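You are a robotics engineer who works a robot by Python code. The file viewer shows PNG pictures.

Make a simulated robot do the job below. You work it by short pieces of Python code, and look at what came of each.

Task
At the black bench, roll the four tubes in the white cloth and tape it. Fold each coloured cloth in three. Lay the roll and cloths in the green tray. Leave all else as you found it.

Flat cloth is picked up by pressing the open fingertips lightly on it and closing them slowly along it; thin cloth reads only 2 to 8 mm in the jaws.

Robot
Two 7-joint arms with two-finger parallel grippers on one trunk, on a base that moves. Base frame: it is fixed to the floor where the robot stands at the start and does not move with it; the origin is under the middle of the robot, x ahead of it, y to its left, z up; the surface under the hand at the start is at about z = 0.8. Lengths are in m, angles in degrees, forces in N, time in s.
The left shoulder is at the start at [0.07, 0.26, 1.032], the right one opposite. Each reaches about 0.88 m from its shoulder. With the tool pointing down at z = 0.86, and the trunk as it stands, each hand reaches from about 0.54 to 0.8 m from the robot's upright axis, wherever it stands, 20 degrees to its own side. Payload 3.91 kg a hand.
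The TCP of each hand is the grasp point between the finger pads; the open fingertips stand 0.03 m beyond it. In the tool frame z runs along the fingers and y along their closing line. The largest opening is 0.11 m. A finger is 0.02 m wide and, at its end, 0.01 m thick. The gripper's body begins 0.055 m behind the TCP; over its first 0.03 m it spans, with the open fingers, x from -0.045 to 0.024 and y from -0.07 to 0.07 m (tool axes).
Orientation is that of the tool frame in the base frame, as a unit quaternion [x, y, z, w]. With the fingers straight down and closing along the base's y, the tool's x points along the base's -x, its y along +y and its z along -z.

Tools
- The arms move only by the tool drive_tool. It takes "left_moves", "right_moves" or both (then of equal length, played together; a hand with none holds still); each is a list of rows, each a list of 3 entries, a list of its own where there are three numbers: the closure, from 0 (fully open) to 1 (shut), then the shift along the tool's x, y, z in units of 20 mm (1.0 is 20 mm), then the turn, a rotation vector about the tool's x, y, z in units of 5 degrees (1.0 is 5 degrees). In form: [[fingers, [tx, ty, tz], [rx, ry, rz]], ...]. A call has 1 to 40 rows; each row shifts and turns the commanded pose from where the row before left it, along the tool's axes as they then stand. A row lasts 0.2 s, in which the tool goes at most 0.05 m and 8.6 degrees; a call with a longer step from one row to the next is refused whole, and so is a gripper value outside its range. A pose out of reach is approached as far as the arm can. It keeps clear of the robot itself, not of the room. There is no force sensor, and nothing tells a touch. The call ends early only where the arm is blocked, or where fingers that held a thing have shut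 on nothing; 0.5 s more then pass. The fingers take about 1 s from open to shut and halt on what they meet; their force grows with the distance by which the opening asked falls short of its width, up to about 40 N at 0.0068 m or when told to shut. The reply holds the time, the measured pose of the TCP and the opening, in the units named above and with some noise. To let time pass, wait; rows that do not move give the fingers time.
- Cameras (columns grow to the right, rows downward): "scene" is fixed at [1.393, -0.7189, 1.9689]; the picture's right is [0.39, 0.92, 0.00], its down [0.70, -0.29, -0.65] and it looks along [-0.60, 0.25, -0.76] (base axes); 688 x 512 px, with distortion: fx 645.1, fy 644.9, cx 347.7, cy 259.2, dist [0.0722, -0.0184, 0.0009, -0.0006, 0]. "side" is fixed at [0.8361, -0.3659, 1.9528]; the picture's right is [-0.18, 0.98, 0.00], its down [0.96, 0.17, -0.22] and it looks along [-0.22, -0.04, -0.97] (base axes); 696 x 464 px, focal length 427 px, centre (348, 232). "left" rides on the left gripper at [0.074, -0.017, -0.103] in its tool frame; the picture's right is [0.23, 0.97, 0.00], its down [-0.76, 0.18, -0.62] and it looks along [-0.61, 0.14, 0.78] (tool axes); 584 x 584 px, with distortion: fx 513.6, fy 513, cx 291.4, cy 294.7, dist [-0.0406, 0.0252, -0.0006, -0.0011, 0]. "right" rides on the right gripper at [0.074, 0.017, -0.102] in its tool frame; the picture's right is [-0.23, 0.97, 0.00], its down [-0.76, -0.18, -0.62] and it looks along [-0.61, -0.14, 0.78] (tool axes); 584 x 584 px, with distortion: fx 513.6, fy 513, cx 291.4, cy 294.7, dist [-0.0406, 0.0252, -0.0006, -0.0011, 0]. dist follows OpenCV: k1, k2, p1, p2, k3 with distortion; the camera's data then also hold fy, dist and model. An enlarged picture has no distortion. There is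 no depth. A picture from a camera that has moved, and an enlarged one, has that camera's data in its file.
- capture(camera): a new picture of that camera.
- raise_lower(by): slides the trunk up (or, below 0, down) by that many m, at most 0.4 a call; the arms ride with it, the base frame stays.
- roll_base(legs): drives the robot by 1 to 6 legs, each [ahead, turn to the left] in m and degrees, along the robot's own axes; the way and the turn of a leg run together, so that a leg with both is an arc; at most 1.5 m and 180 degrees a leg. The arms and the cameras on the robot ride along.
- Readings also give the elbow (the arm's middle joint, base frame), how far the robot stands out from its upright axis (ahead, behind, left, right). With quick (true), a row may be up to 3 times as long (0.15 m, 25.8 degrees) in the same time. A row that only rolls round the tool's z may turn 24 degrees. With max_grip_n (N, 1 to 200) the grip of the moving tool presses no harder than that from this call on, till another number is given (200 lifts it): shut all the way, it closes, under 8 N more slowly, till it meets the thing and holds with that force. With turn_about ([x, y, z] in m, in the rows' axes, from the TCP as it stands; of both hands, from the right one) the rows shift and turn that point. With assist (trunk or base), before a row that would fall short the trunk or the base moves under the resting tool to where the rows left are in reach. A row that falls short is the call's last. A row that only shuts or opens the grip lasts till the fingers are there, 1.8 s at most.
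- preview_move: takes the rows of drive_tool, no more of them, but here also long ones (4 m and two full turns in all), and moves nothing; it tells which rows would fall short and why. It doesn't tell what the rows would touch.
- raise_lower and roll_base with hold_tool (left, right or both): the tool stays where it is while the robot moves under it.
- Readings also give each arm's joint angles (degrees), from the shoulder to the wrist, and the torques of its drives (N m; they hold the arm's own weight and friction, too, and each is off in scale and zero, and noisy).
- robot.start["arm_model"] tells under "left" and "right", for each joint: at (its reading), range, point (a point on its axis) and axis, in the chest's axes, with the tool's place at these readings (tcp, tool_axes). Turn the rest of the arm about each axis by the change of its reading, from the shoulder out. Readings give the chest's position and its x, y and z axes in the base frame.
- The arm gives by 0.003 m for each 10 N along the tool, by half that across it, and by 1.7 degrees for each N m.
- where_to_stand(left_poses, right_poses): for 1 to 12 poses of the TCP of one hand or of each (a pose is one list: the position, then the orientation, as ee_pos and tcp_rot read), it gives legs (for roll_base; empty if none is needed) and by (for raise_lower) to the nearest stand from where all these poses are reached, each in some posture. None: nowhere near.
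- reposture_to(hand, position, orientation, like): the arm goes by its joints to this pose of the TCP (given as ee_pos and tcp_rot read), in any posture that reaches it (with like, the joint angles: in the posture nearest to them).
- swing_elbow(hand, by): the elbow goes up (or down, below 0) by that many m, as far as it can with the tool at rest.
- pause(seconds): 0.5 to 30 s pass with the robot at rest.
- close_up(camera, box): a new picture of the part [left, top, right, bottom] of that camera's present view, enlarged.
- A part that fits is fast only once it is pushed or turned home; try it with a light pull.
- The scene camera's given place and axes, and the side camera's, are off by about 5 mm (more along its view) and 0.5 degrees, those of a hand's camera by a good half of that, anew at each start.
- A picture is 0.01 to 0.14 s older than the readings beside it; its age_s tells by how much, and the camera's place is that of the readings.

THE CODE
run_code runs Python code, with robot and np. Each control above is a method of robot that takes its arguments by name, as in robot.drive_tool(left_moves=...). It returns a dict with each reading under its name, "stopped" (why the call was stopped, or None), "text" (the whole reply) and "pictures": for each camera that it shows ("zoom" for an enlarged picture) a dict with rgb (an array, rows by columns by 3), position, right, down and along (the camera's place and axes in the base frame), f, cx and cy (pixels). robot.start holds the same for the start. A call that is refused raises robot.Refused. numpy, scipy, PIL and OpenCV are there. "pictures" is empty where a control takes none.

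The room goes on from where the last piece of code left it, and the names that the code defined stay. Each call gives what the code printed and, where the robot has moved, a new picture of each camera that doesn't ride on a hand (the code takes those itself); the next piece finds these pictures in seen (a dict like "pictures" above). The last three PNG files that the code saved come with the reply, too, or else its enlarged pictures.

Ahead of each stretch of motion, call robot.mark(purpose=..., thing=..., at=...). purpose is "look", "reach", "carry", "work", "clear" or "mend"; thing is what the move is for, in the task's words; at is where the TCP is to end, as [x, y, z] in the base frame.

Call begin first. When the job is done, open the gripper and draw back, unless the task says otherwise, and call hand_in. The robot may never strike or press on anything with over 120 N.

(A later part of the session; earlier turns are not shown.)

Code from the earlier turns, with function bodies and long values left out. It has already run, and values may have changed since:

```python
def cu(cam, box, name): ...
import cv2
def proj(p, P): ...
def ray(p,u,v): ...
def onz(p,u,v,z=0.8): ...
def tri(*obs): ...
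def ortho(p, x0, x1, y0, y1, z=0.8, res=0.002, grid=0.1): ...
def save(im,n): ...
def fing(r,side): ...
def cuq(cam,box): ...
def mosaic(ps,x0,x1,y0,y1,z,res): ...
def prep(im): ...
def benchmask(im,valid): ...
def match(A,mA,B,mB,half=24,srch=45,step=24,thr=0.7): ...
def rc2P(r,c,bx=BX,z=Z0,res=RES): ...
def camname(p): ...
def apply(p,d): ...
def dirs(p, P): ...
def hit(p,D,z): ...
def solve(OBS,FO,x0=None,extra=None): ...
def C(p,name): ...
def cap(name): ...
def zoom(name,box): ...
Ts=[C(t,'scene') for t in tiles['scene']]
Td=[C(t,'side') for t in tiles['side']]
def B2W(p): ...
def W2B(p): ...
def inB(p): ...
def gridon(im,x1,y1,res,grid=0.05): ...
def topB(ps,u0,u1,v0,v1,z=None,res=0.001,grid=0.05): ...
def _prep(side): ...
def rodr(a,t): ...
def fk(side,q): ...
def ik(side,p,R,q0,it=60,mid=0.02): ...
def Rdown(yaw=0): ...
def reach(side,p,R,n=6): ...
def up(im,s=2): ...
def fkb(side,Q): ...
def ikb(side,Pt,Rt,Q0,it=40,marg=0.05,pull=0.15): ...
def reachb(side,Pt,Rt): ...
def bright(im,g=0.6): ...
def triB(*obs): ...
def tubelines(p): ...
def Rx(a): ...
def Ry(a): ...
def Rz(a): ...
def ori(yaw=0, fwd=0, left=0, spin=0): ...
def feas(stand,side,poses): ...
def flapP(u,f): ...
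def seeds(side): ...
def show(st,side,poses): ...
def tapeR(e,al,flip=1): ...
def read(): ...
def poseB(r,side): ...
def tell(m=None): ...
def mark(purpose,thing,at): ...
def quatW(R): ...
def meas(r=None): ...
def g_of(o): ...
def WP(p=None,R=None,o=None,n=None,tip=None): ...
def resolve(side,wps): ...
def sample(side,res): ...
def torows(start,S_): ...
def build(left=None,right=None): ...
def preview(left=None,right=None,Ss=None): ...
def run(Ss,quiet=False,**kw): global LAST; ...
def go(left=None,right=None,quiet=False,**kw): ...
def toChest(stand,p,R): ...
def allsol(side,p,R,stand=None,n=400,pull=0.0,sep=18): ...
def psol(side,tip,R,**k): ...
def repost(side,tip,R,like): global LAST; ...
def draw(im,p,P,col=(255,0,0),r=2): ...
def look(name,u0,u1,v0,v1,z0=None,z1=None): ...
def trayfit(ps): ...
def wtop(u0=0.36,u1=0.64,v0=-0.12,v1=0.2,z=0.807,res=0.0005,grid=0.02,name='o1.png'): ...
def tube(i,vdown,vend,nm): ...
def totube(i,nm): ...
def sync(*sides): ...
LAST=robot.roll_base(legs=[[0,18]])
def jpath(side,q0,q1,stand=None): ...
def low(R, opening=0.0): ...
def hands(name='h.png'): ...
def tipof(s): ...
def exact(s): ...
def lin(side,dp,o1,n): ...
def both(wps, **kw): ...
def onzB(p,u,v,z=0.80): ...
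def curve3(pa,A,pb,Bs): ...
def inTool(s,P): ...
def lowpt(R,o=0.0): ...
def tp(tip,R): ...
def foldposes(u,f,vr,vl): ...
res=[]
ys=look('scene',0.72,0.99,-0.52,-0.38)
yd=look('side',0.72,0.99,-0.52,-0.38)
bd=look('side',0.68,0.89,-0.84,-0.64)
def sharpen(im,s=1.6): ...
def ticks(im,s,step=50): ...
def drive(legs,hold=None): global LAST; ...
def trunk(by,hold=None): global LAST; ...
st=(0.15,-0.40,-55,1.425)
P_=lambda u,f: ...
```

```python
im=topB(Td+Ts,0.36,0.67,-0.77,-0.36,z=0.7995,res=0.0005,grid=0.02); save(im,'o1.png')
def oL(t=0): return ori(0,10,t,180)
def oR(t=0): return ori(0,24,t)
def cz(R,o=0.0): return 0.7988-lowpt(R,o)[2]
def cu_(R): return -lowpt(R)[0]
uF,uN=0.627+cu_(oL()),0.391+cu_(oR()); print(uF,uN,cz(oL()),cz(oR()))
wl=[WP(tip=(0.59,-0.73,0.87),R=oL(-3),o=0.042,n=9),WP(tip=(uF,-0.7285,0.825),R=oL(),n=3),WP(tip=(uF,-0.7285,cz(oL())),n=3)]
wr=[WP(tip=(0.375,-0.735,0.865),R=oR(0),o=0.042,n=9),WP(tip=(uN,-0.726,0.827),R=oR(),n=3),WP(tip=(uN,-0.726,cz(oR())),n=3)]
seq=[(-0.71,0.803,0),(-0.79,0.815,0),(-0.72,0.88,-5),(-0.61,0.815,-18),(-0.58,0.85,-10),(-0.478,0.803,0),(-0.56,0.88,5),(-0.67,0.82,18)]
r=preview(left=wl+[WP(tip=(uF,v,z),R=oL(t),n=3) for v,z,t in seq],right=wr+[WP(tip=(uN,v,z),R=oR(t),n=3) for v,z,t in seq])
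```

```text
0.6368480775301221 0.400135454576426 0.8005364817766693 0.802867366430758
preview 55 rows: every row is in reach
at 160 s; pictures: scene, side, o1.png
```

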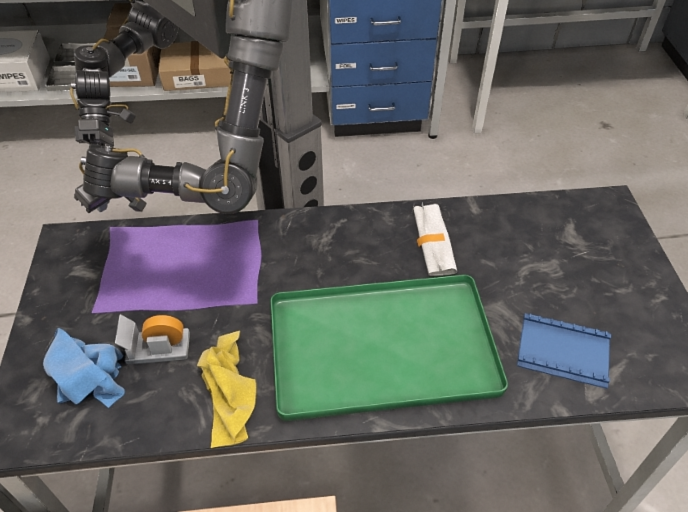

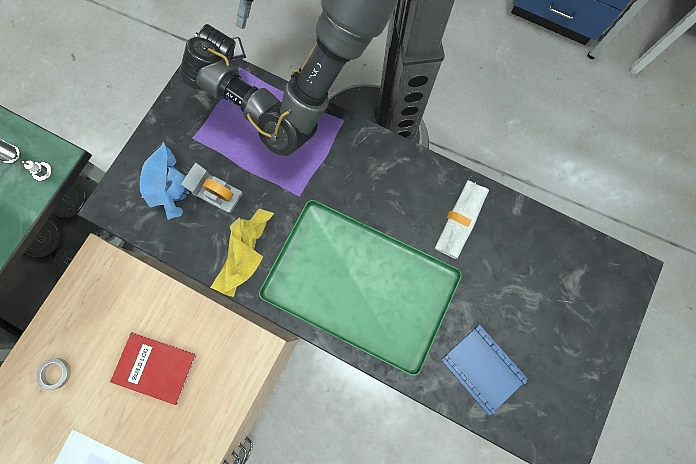

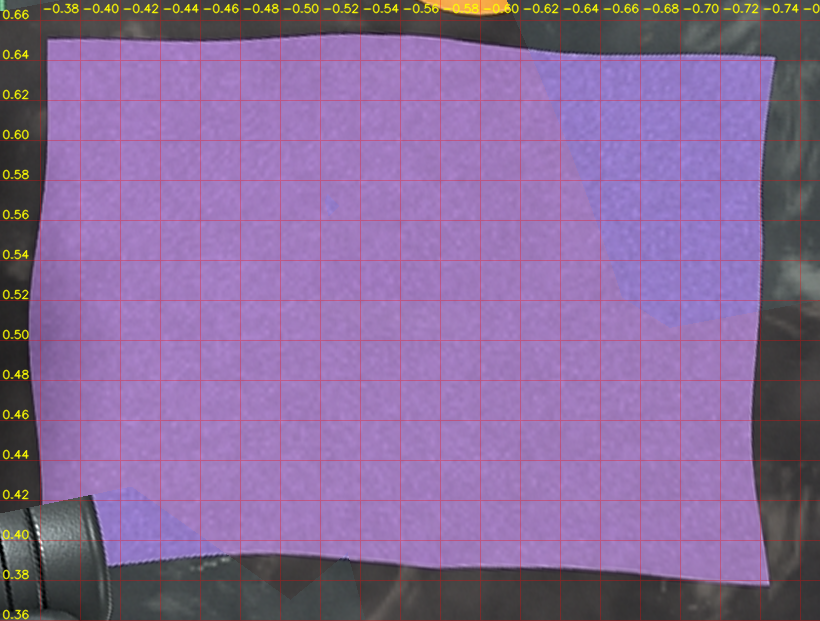

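```python
uF,uN=0.634,0.396
wl=[WP(tip=(0.59,-0.73,0.87),R=oL(-3),o=0.042,n=9),WP(tip=(uF,-0.7285,0.825),R=oL(),n=3),WP(tip=(uF,-0.7285,cz(oL())),n=4)]
wr=[WP(tip=(0.375,-0.735,0.865),R=oR(0),o=0.042,n=9),WP(tip=(uN,-0.726,0.827),R=oR(),n=3),WP(tip=(uN,-0.726,cz(oR())),n=4)]
mark('reach','the purple cloth',[uF,-0.7285,0.83])
go(left=wl,right=wr,max_grip_n=15)
hl,hr=hands()
```

```text
left tip [ 0.6344 -0.7295  0.8031] err mm [ 0.3 -1.   2.5] deg 0.1 open 0.0422 q [ 58.  12. -98.  52. -59. -26.   2.] tq [20.9 -2.3  0.4  2.7 -0.2  0.6 -0.3]
right tip [ 0.3966 -0.7268  0.8045] err mm [ 0.6 -0.8  1.6] deg 0.2 open 0.0418 q [ 20.  13. -60.  85. -35. -53.  42.] tq [ 9.  -0.1  2.7  4.2  0.3  0.  -0.1]
at 166 s; pictures: scene, side, h.png
```

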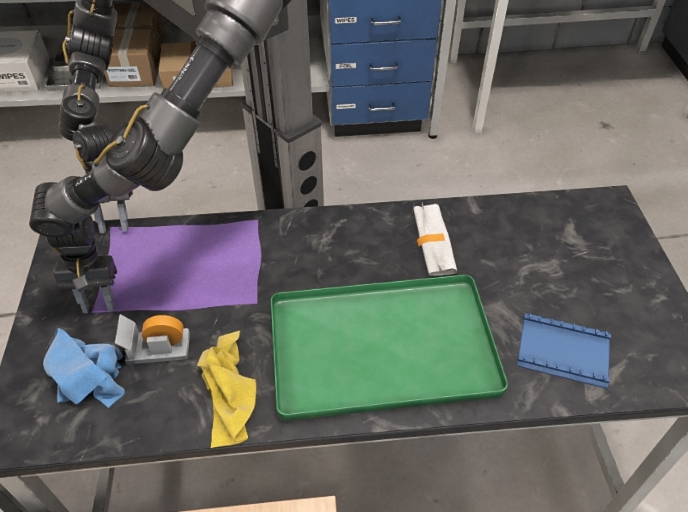

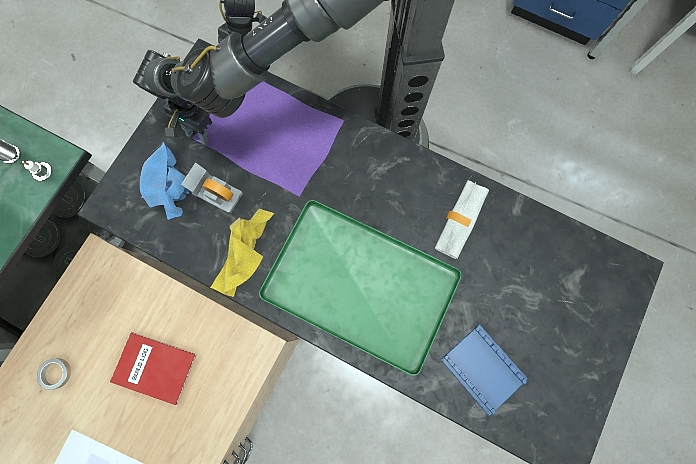

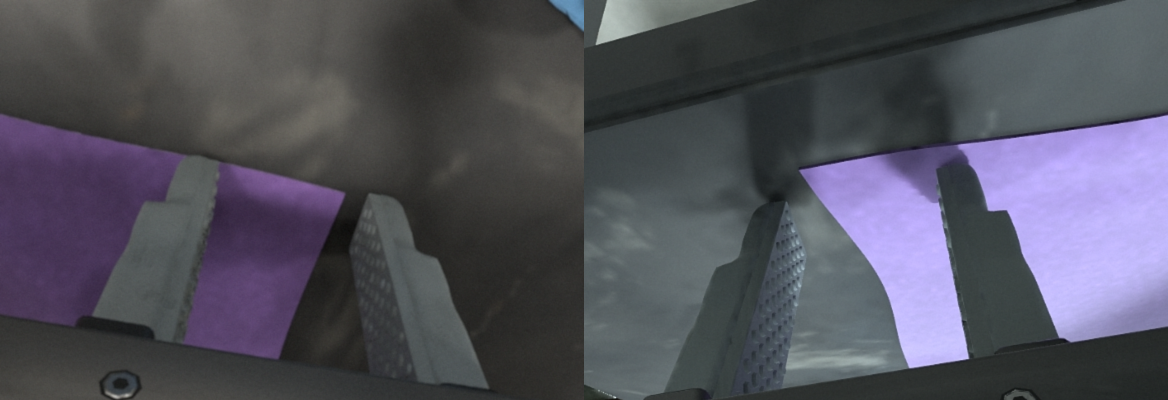

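```python
def pinch(moves,n=8,force=15):
    Ss={s:lin(s,dp,0.0,n) for s,dp in moves.items()}
    for s in Ss: Ss[s]+=[Ss[s][-1]]*2
    run(Ss,max_grip_n=force); mm=meas(); return {s:mm[s][2] for s in moves}
mark('work','the purple cloth',[uF,-0.785,0.845])
o=pinch({'left':[0,0.019,0.0005],'right':[0,0.019,0]})
hl,hr=hands('h0.png')
if min(o.values())>0.0012:
    go(left=[WP(tip=(uF,-0.72,0.811),n=2),WP(tip=(uF,-0.789,0.816),n=5)],right=[WP(tip=(uN,-0.7175,0.813),n=2),WP(tip=(uN,-0.7865,0.818),n=5)])
hl,hr=hands()
a,b=wtop(0.34,0.68,-0.86,-0.42,z=0.7995,res=0.0007,grid=0.02)
```

```text
left tip [ 0.6339 -0.7098  0.8031] err mm [-0.1 -0.4  2. ] deg 0.3 open 0.0027 q [ 57.  15. -98.  58. -60. -28.   4.] tq [21.5 -0.4  0.5  2.8 -0.2 -0.  -0.2]
right tip [ 0.3969 -0.7066  0.8045] err mm [0.9 0.4 1.6] deg 0.4 open 0.0027 q [ 19.  12. -61.  86. -33. -55.  42.] tq [ 9.3 -0.9  3.1  4.9  0.4  0.1 -0.1]
left tip [ 0.6342 -0.7893  0.8162] err mm [ 0.3 -0.5  0.2] deg 0.3 open 0.0027 q [ 60.  -1. -99.  26. -58. -16.  -8.] tq [27.  -2.4 -0.5  2.  -0.2 -0.2 -0.2]
right tip [ 0.3966 -0.787   0.8181] err mm [ 0.7 -0.6  0.2] deg 0.5 open 0.0027 q [ 24.  14. -54.  82. -44. -50.  45.] tq [12.7 -0.3  4.6  6.4  0.7  0.2 -0. ]
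at 170 s; pictures: scene, side, h0.png, h.png, o1.png
```

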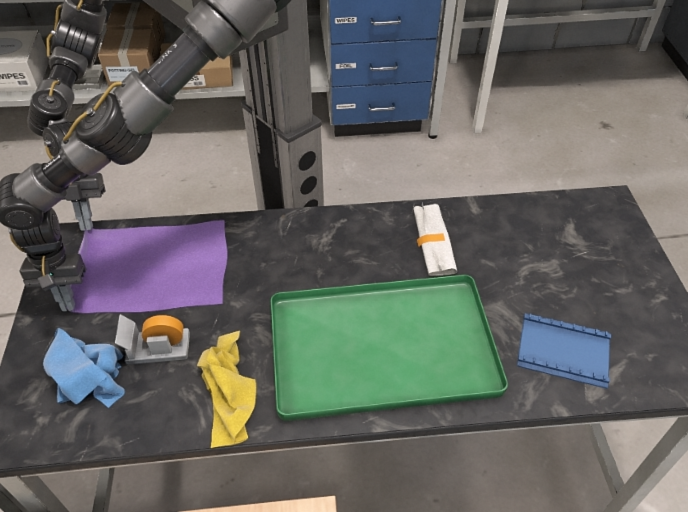

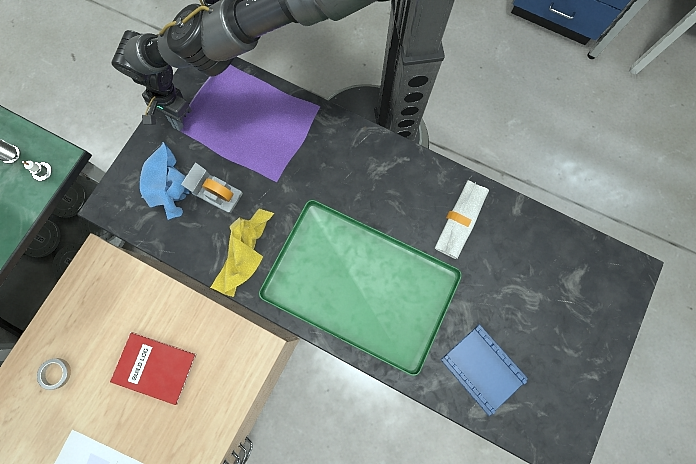

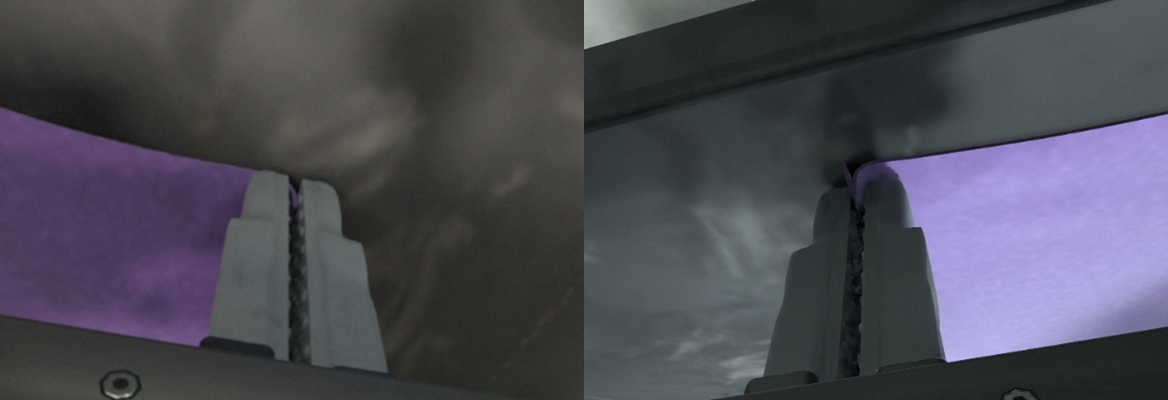

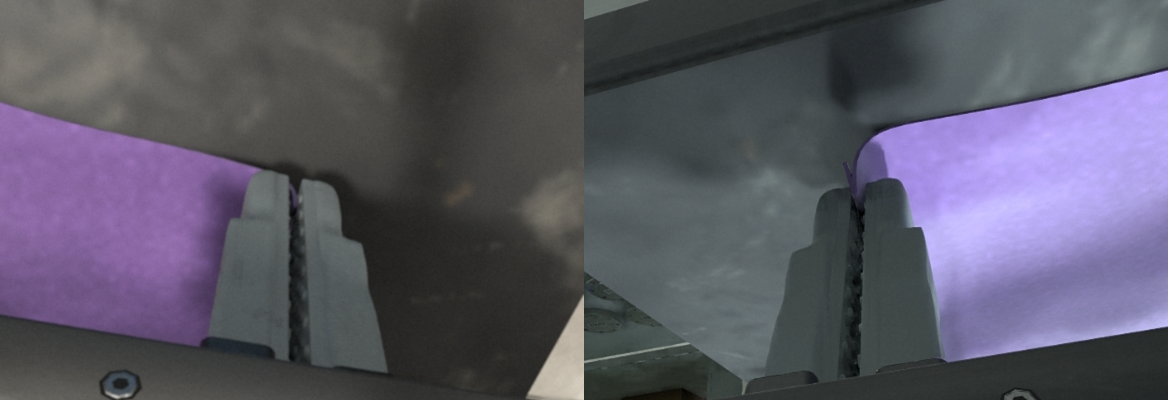

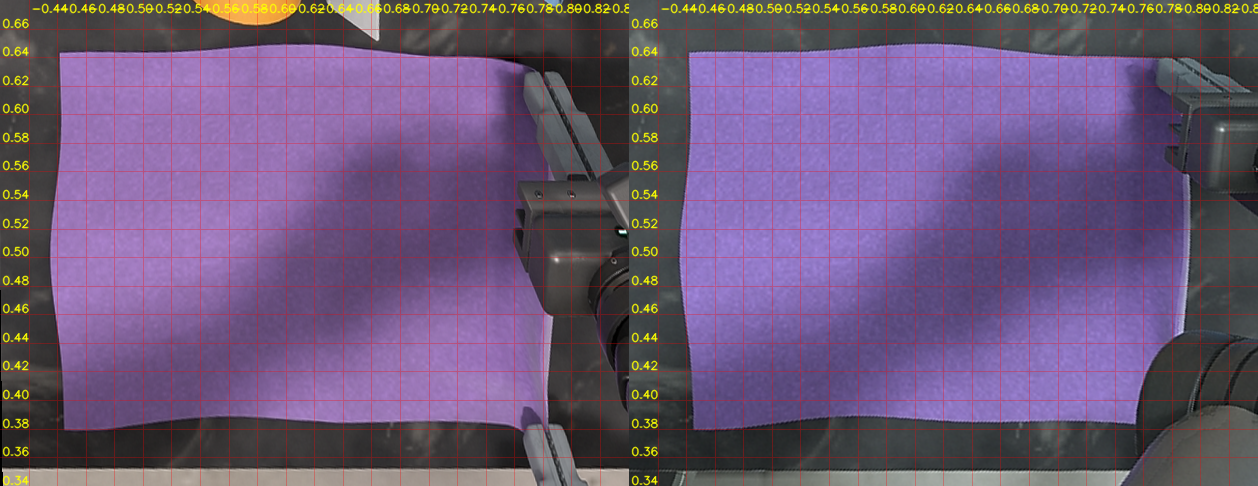

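```python
def pf(wps,**kw):
    return go(left=[WP(tip=(uF,v-0.001,z),R=oL(t),o=o,n=n) for v,z,t,o,n in wps],right=[WP(tip=(uN,v+0.001,z+0.002),R=oR(t),o=o,n=n) for v,z,t,o,n in wps],**kw)
mark('work','the purple cloth',[uF,-0.63,0.845])
pf([(-0.755,0.85,-4,None,3),(-0.70,0.864,-10,None,3),(-0.655,0.845,-17,None,3),(-0.634,0.818,-20,None,4)])
hl,hr=hands()
a,b=wtop(0.34,0.68,-0.78,-0.42,z=0.806,res=0.0006,grid=0.02)
```

```text
left tip [ 0.6346 -0.6357  0.8177] err mm [ 0.5 -0.7 -0.3] deg 0.2 open 0.0027 q [  50.   40. -101.   94.  -27.  -43.   -4.] tq [19.   4.7  2.1  5.   0.4 -0.2 -0.4]
right tip [ 0.3965 -0.6344  0.82  ] err mm [ 0.5 -1.4  0. ] deg 0.3 open 0.0023 q [  35.    4. -108.   91.   -3.  -77.   55.] tq [ 9.7 -5.3  5.4  4.7  0.7  0.1 -0.1]
at 173 s; pictures: scene, side, h.png, o1.png
```

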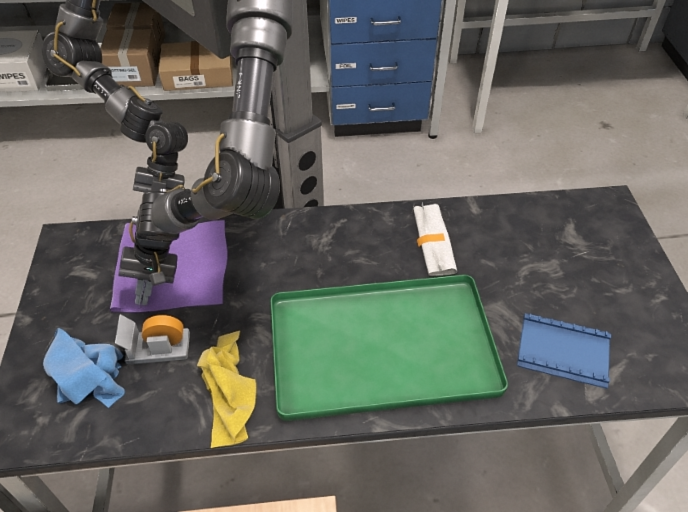

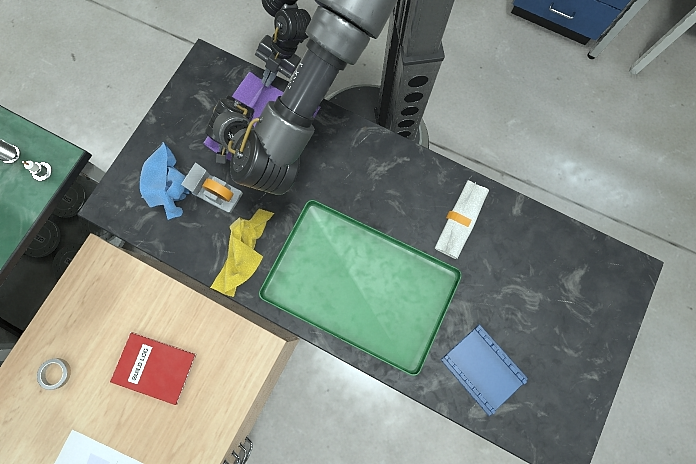

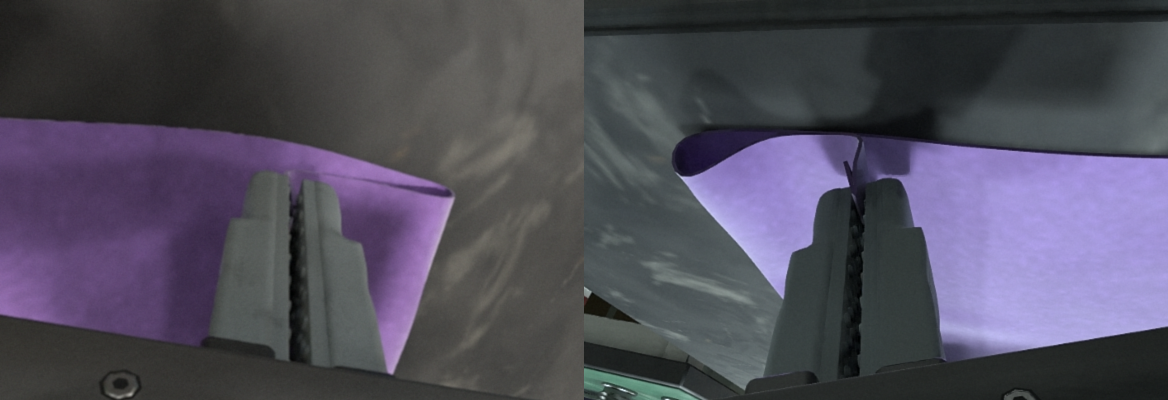

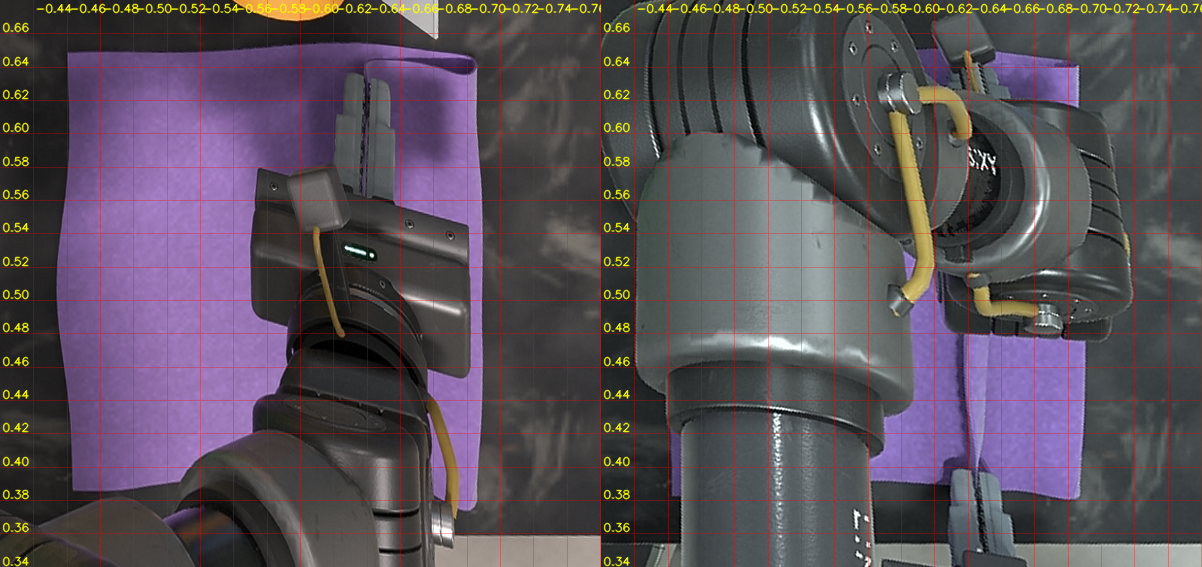

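```python
pf([(-0.617,0.811,-16,None,3),(-0.609,0.8105,-6,0.036,4)])
hl,hr=hands()
t2=look('scene',0.56,0.66,-0.72,-0.56,z1=0.83); save(t2['rgb'],'z1.png')
```

```text
left tip [ 0.6348 -0.6104  0.8098] err mm [ 0.9 -0.4 -0.7] deg 0.2 open 0.0361 q [ 52.  34. -98.  88. -52. -40.   9.] tq [21.2  2.2  2.2  4.1 -0.1 -0.1 -0.3]
right tip [ 0.397  -0.6088  0.8126] err mm [ 0.9 -1.   0. ] deg 0.4 open 0.0365 q [ 26.   8. -90.  91. -15. -66.  54.] tq [ 9.2 -4.7  4.2  5.6  0.8  0.2  0. ]
at 175 s; pictures: scene, side, h.png, z1.png
```

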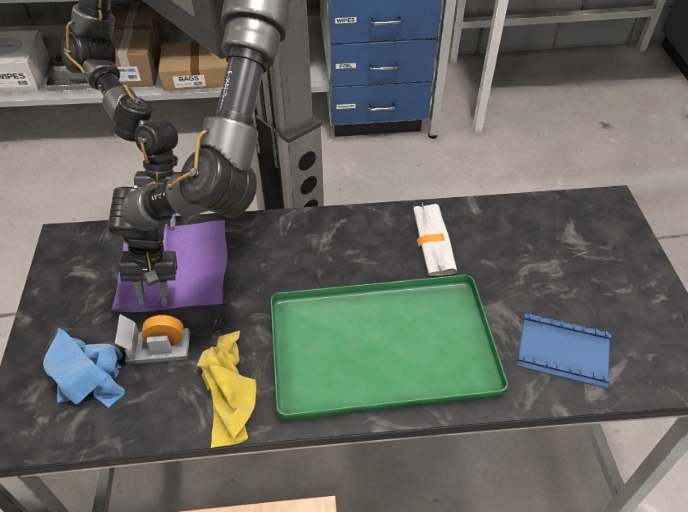

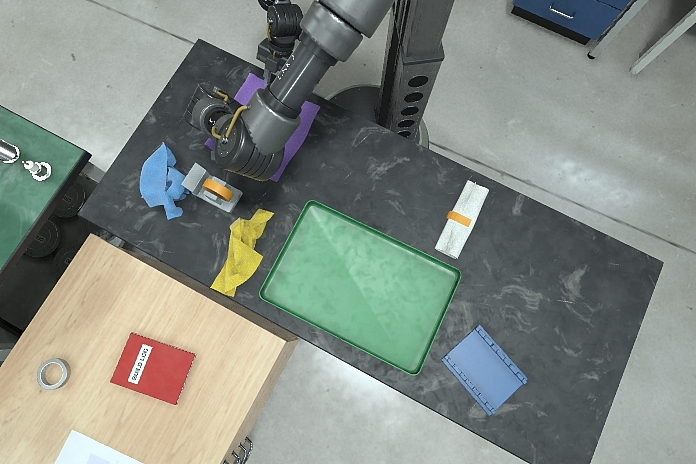

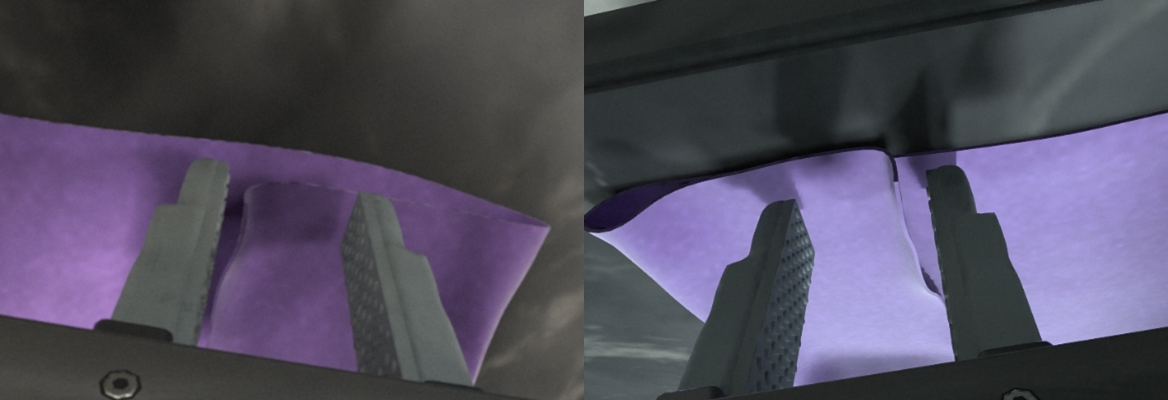

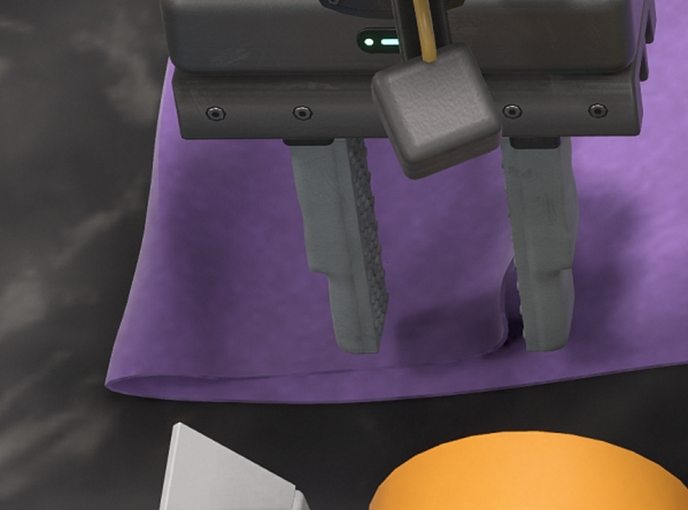

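```python
mark('work','the purple cloth',[uF,-0.555,0.835])
zF=0.8042-lowpt(oL())[2]; zN=0.8036-lowpt(oR())[2]
wl=[WP(tip=(uF,-0.596,zF),R=oL(),n=2),WP(tip=(uF,-0.560,zF),n=4),WP(tip=(uF,-0.53,zF+0.012),n=2),WP(tip=(uF+0.002,-0.48,zF+0.012),o=0.034,n=3)]
wr=[WP(tip=(uN-0.002,-0.594,zN),R=oR(),n=2),WP(tip=(uN-0.002,-0.558,zN),n=4),WP(tip=(uN,-0.53,zN+0.012),n=2),WP(tip=(uN+0.003,-0.48,zN+0.012),o=0.034,n=3)]
go(left=wl,right=wr)
hl,hr=hands()
a,b=wtop(0.34,0.68,-0.76,-0.42,z=0.802,res=0.0006,grid=0.02)
t2=look('scene',0.38,0.66,-0.72,-0.5,z1=0.83); save(t2['rgb'],'z1.png')
```

```text
left tip [ 0.6363 -0.48    0.8171] err mm [ 0.4 -0.  -0.8] deg 0.2 open 0.0331 q [  49.   47. -102.  103.  -54.  -45.   12.] tq [17.2  4.8  1.3  4.6 -0.4 -0.  -0.4]
right tip [ 0.3996 -0.4807  0.82  ] err mm [ 0.5 -0.7  0.3] deg 0.2 open 0.0334 q [ 21.  -1. -99.  89.  -8. -70.  56.] tq [ 5.8 -7.4  4.2  6.1  0.5  0.4 -0.1]
at 178 s; pictures: scene, side, h.png, o1.png, z1.png
```

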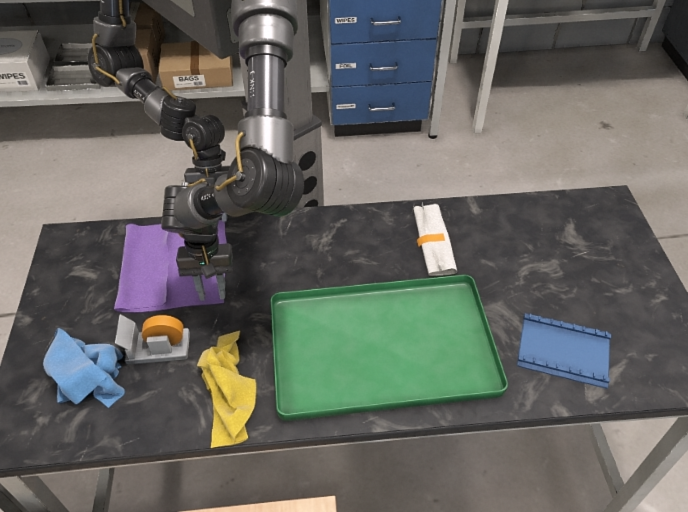

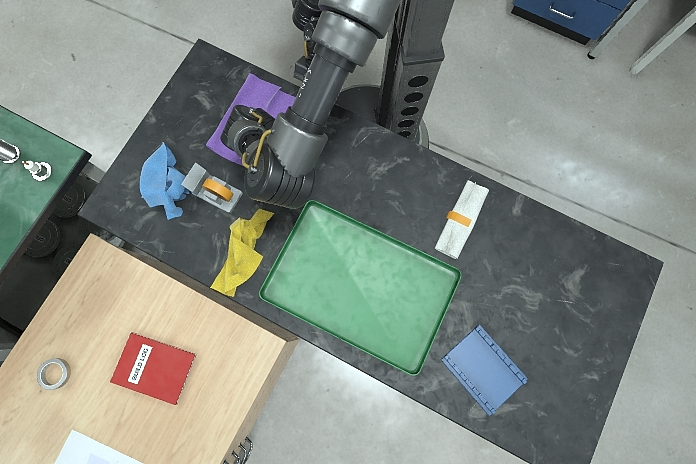

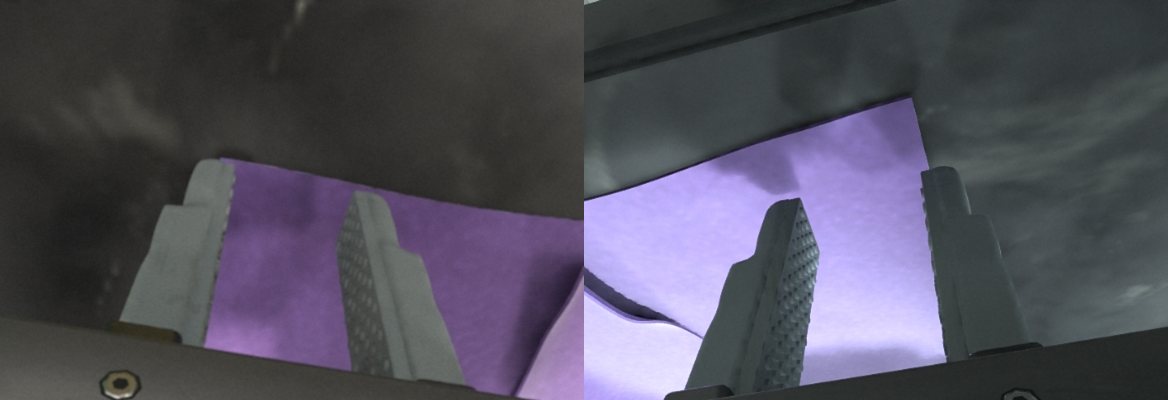

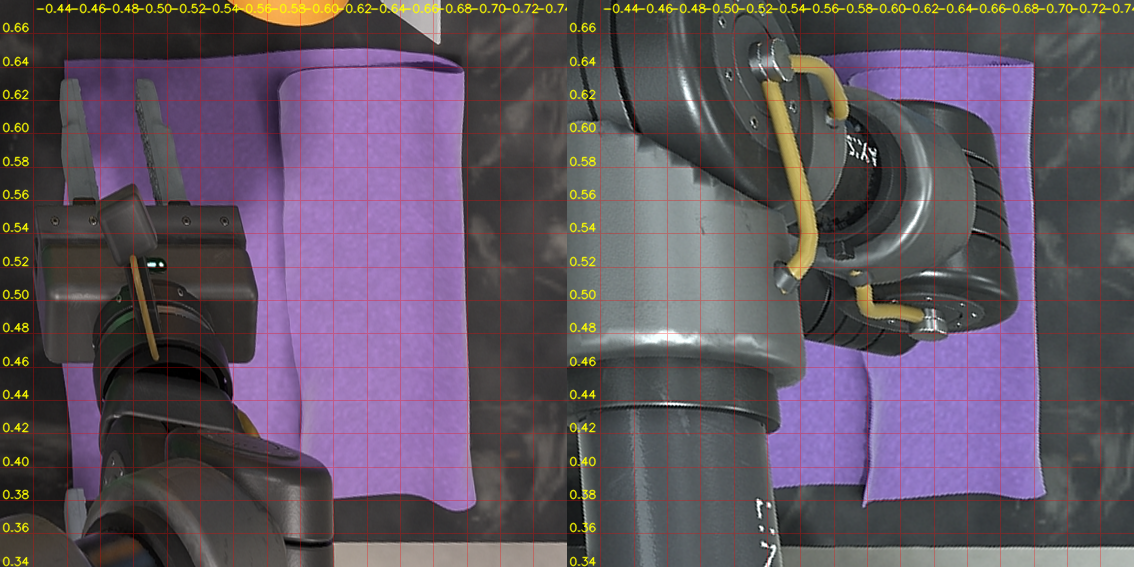

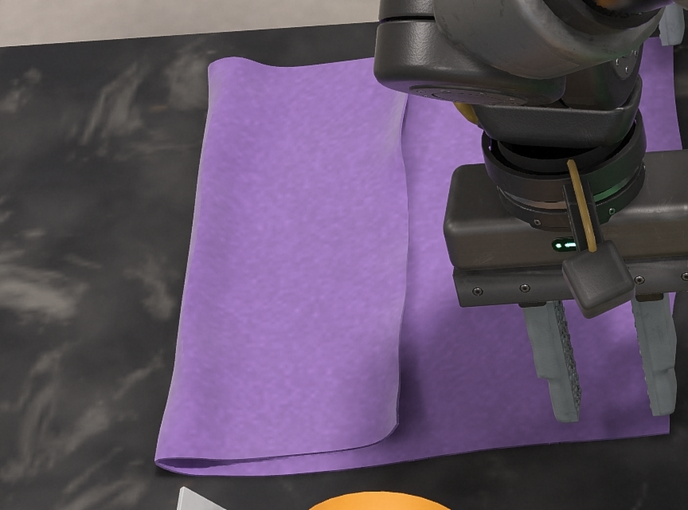

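```python
uF,uN=0.636,0.398
mark('reach','the purple cloth',[uF,-0.474,0.83])
go(left=[WP(tip=(uF,-0.474,cz(oL())+0.0006),n=3)],right=[WP(tip=(uN,-0.479,cz(oR())),n=3)])
mark('work','the purple cloth',[uF,-0.675,0.845])
o=pinch({'left':[0,-0.015,0],'right':[0,-0.015,0]},n=7,force=12)
hl,hr=hands('h0.png')
def pf2(wps,**kw):
    return go(left=[WP(tip=(uF+0.001,v+0.001,z),R=oL(t),o=o,n=n) for v,z,t,o,n in wps],right=[WP(tip=(uN-0.001,v-0.001,z+0.002),R=oR(t),o=o,n=n) for v,z,t,o,n in wps],**kw)
if min(o.values())>0.0012:
    pf2([(-0.502,0.825,1,None,2),(-0.535,0.856,4,None,3),(-0.585,0.869,10,None,3),(-0.64,0.85,16,None,3),(-0.668,0.819,18,None,4)])
hl,hr=hands()
a,b=wtop(0.34,0.68,-0.76,-0.52,z=0.806,res=0.0006,grid=0.02)
```

```text
left tip [ 0.6361 -0.4751  0.8033] err mm [ 0.1 -1.1  2.1] deg 0.2 open 0.0331 q [  47.   47. -102.  100.  -50.  -45.    8.] tq [14.2  4.6  0.1  4.3 -0.4  0.3 -0.3]
right tip [ 0.3984 -0.4793  0.8052] err mm [ 0.2 -0.2  2.2] deg 0.4 open 0.0334 q [  21.   -2. -101.   86.   -6.  -67.   56.] tq [ 5.6 -6.3  2.4  4.5  0.2  0.2 -0.1]
left tip [ 0.6348 -0.489   0.8031] err mm [-1.   0.1  2. ] deg 0.4 open 0.0023 q [  48.   45. -102.   99.  -51.  -44.    9.] tq [15.4  4.8  0.4  3.  -0.   0.  -0.3]
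right tip [ 0.3993 -0.4939  0.8053] err mm [ 1.2 -0.1  2.4] deg 0.4 open 0.0019 q [ 21.  -0. -98.  87. -10. -66.  57.] tq [ 5.5 -5.1  2.2  4.3  0.2 -0.2 -0.1]
left tip [ 0.6372 -0.6676  0.8179] err mm [ 0.3 -0.4 -1. ] deg 0.5 open 0.0027 q [  64.    4. -119.   46.  -70.   -5.   12.] tq [26.  -1.1 -0.4  0.4 -1.  -0.2 -0.3]
right tip [ 0.398  -0.6693  0.8209] err mm [ 0.9 -0.2 -0.1] deg 0.3 open 0.0023 q [ 14.   6. -40.  82. -60. -49.  50.] tq [ 9.5 -1.4  2.4  6.   0.1  0.3  0. ]
at 185 s; pictures: scene, side, h0.png, h.png, o1.png
```

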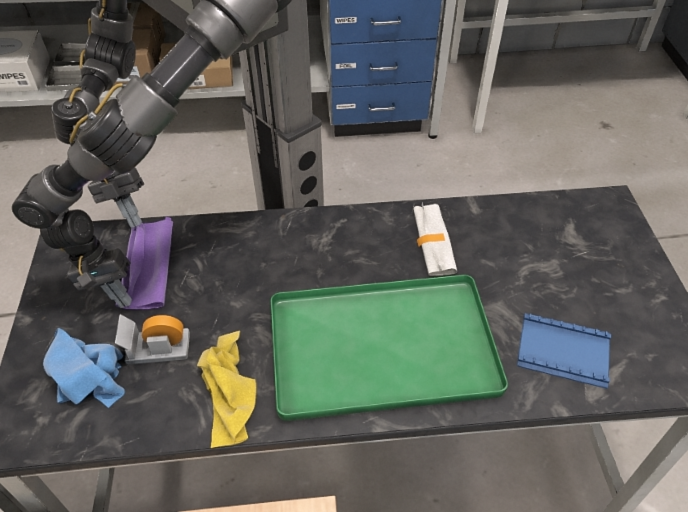

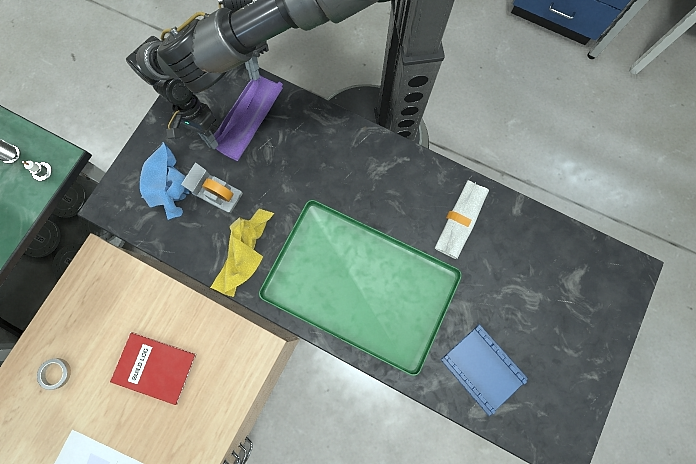

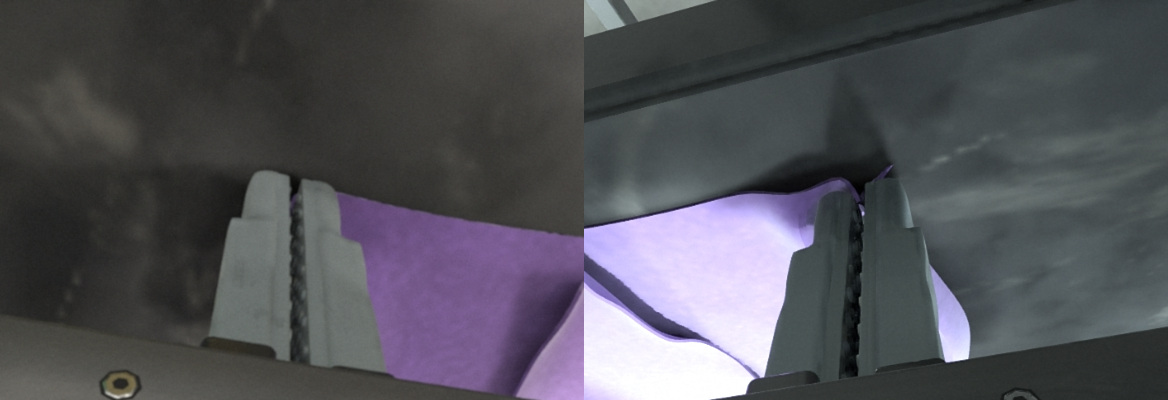

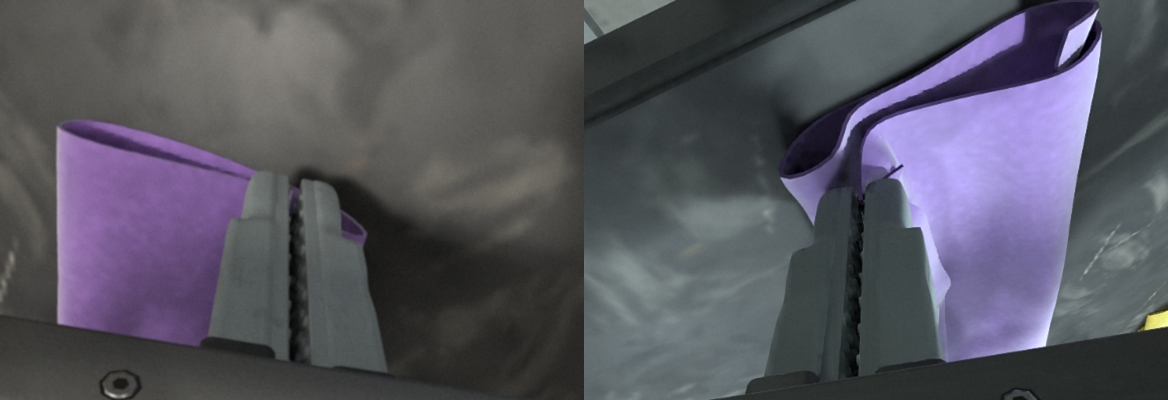

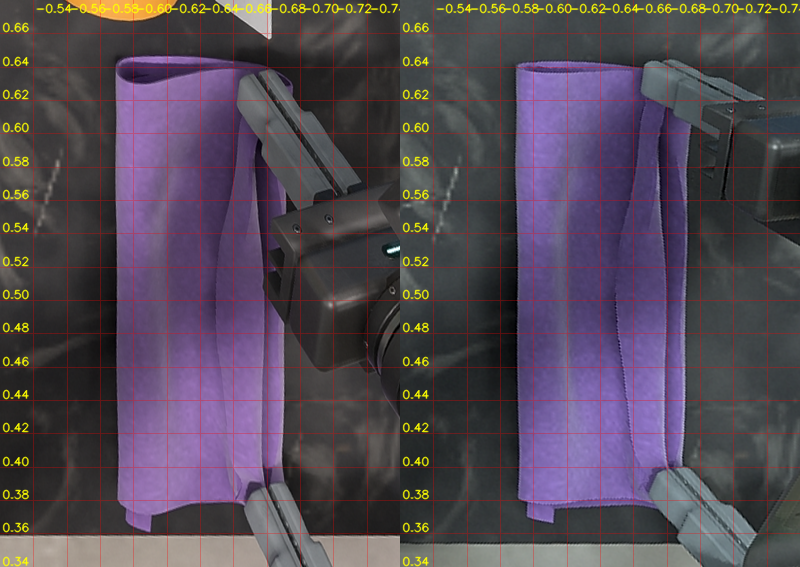

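```python
mark('mend','the purple cloth',[uF,-0.635,0.85])
pf2([(-0.645,0.852,14,None,2),(-0.595,0.882,8,None,3),(-0.555,0.872,6,None,3)])
a,b=wtop(0.34,0.68,-0.74,-0.5,z=0.806,res=0.0006,grid=0.02,name='o0.png')
pf2([(-0.585,0.864,10,None,2),(-0.618,0.845,16,None,3),(-0.634,0.816,18,None,3)])
hl,hr=hands()
a,b=wtop(0.34,0.68,-0.76,-0.52,z=0.806,res=0.0006,grid=0.02)
```

```text
left tip [ 0.6367 -0.554   0.8713] err mm [-0.1 -0.1 -0.7] deg 0.5 open 0.0027 q [  68.   33. -114.  100.  -68.  -29.   32.] tq [22.   2.3  1.7  3.  -0.8 -0.2 -0.3]
right tip [ 0.3975 -0.5564  0.8741] err mm [ 0.5 -0.3  0.1] deg 0.2 open 0.0019 q [ 11.   4. -63. 101. -44. -72.  58.] tq [ 6.3 -4.8  1.8  7.1  0.4  0.2 -0. ]
left tip [ 0.6372 -0.6334  0.8156] err mm [ 0.3 -0.4 -0.4] deg 0.2 open 0.0027 q [  64.   11. -116.   57.  -71.  -11.   16.] tq [25.6  0.1  0.7  1.6 -1.  -0.3 -0.3]
right tip [ 0.3981 -0.6356  0.8182] err mm [ 0.9 -0.5  0.2] deg 0.4 open 0.0023 q [ 13.   6. -46.  84. -55. -49.  51.] tq [ 8.7 -2.5  1.5  5.4  0.2  0.3 -0. ]
at 190 s; pictures: scene, side, o0.png, h.png, o1.png
```

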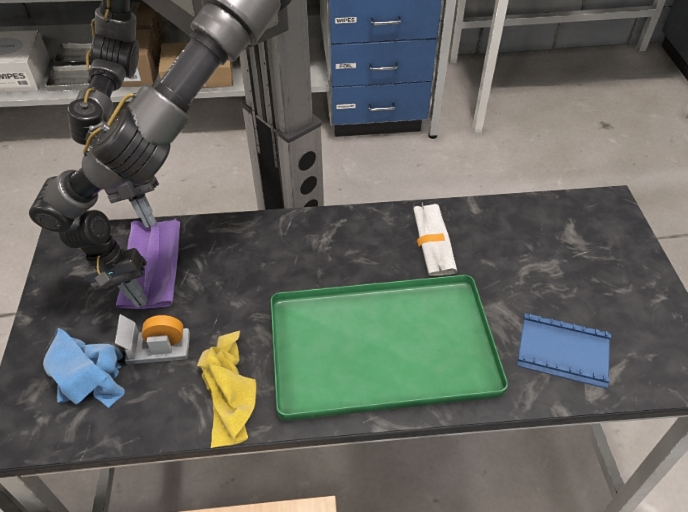

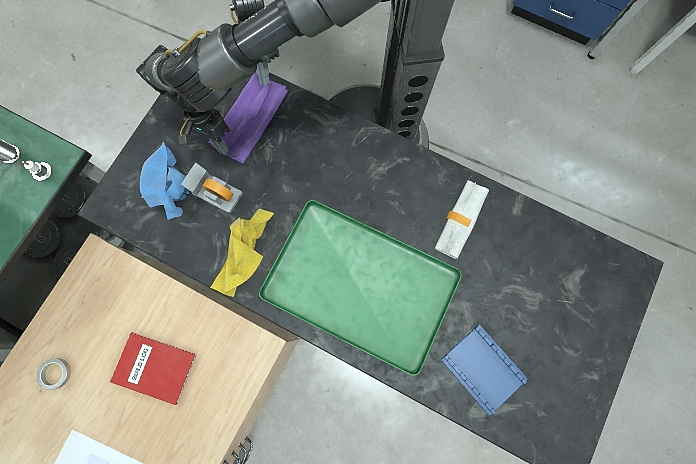

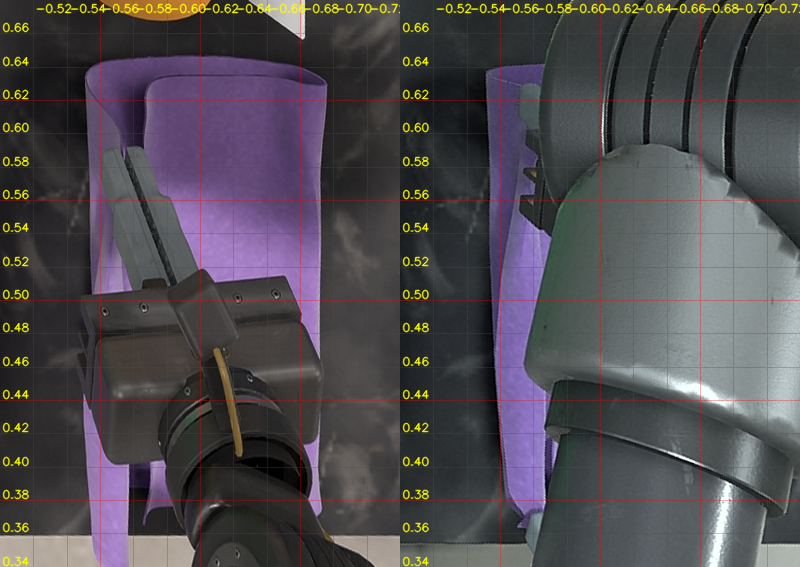

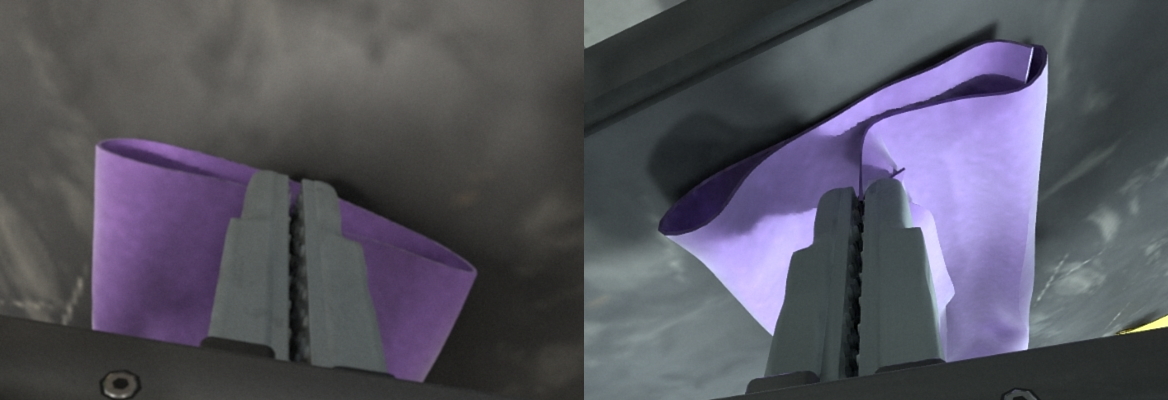

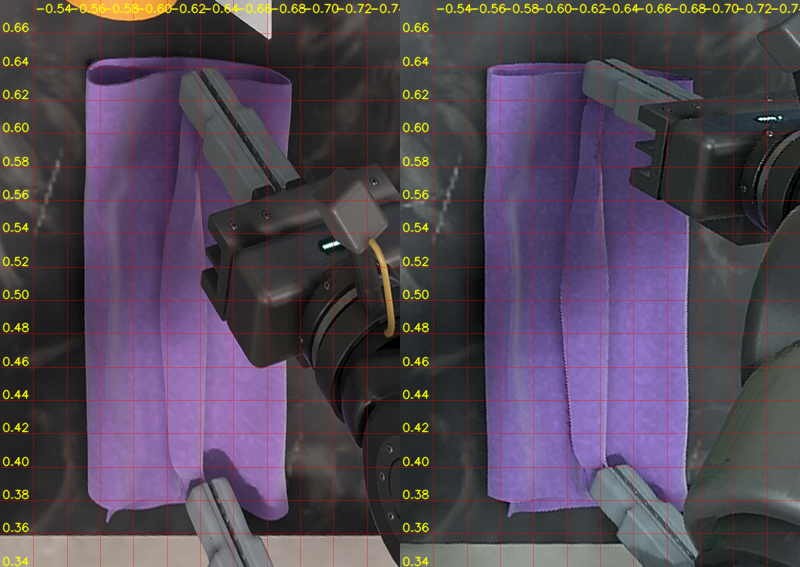

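```python
mark('clear','the purple cloth',[uF,-0.655,0.845])
pf2([(-0.643,0.8125,16,None,2),(-0.653,0.813,6,0.038,4)])
hl,hr=hands()
a,b=wtop(0.34,0.68,-0.76,-0.52,z=0.806,res=0.0006,grid=0.02)
```

```text
left tip [ 0.6368 -0.6525  0.8119] err mm [-0.  -0.6 -1.1] deg 0.3 open 0.0384 q [  64.   18. -114.   69.  -61.  -20.   19.] tq [24.2  0.1  1.6  2.2 -0.5  0.  -0.4]
right tip [ 0.3976 -0.6546  0.8153] err mm [ 0.6 -0.6  0.3] deg 0.1 open 0.0380 q [ 13.   8. -55.  89. -40. -58.  44.] tq [ 8.4 -2.9  2.4  6.7  0.5  0.4 -0. ]
at 192 s; pictures: scene, side, h.png, o1.png
```

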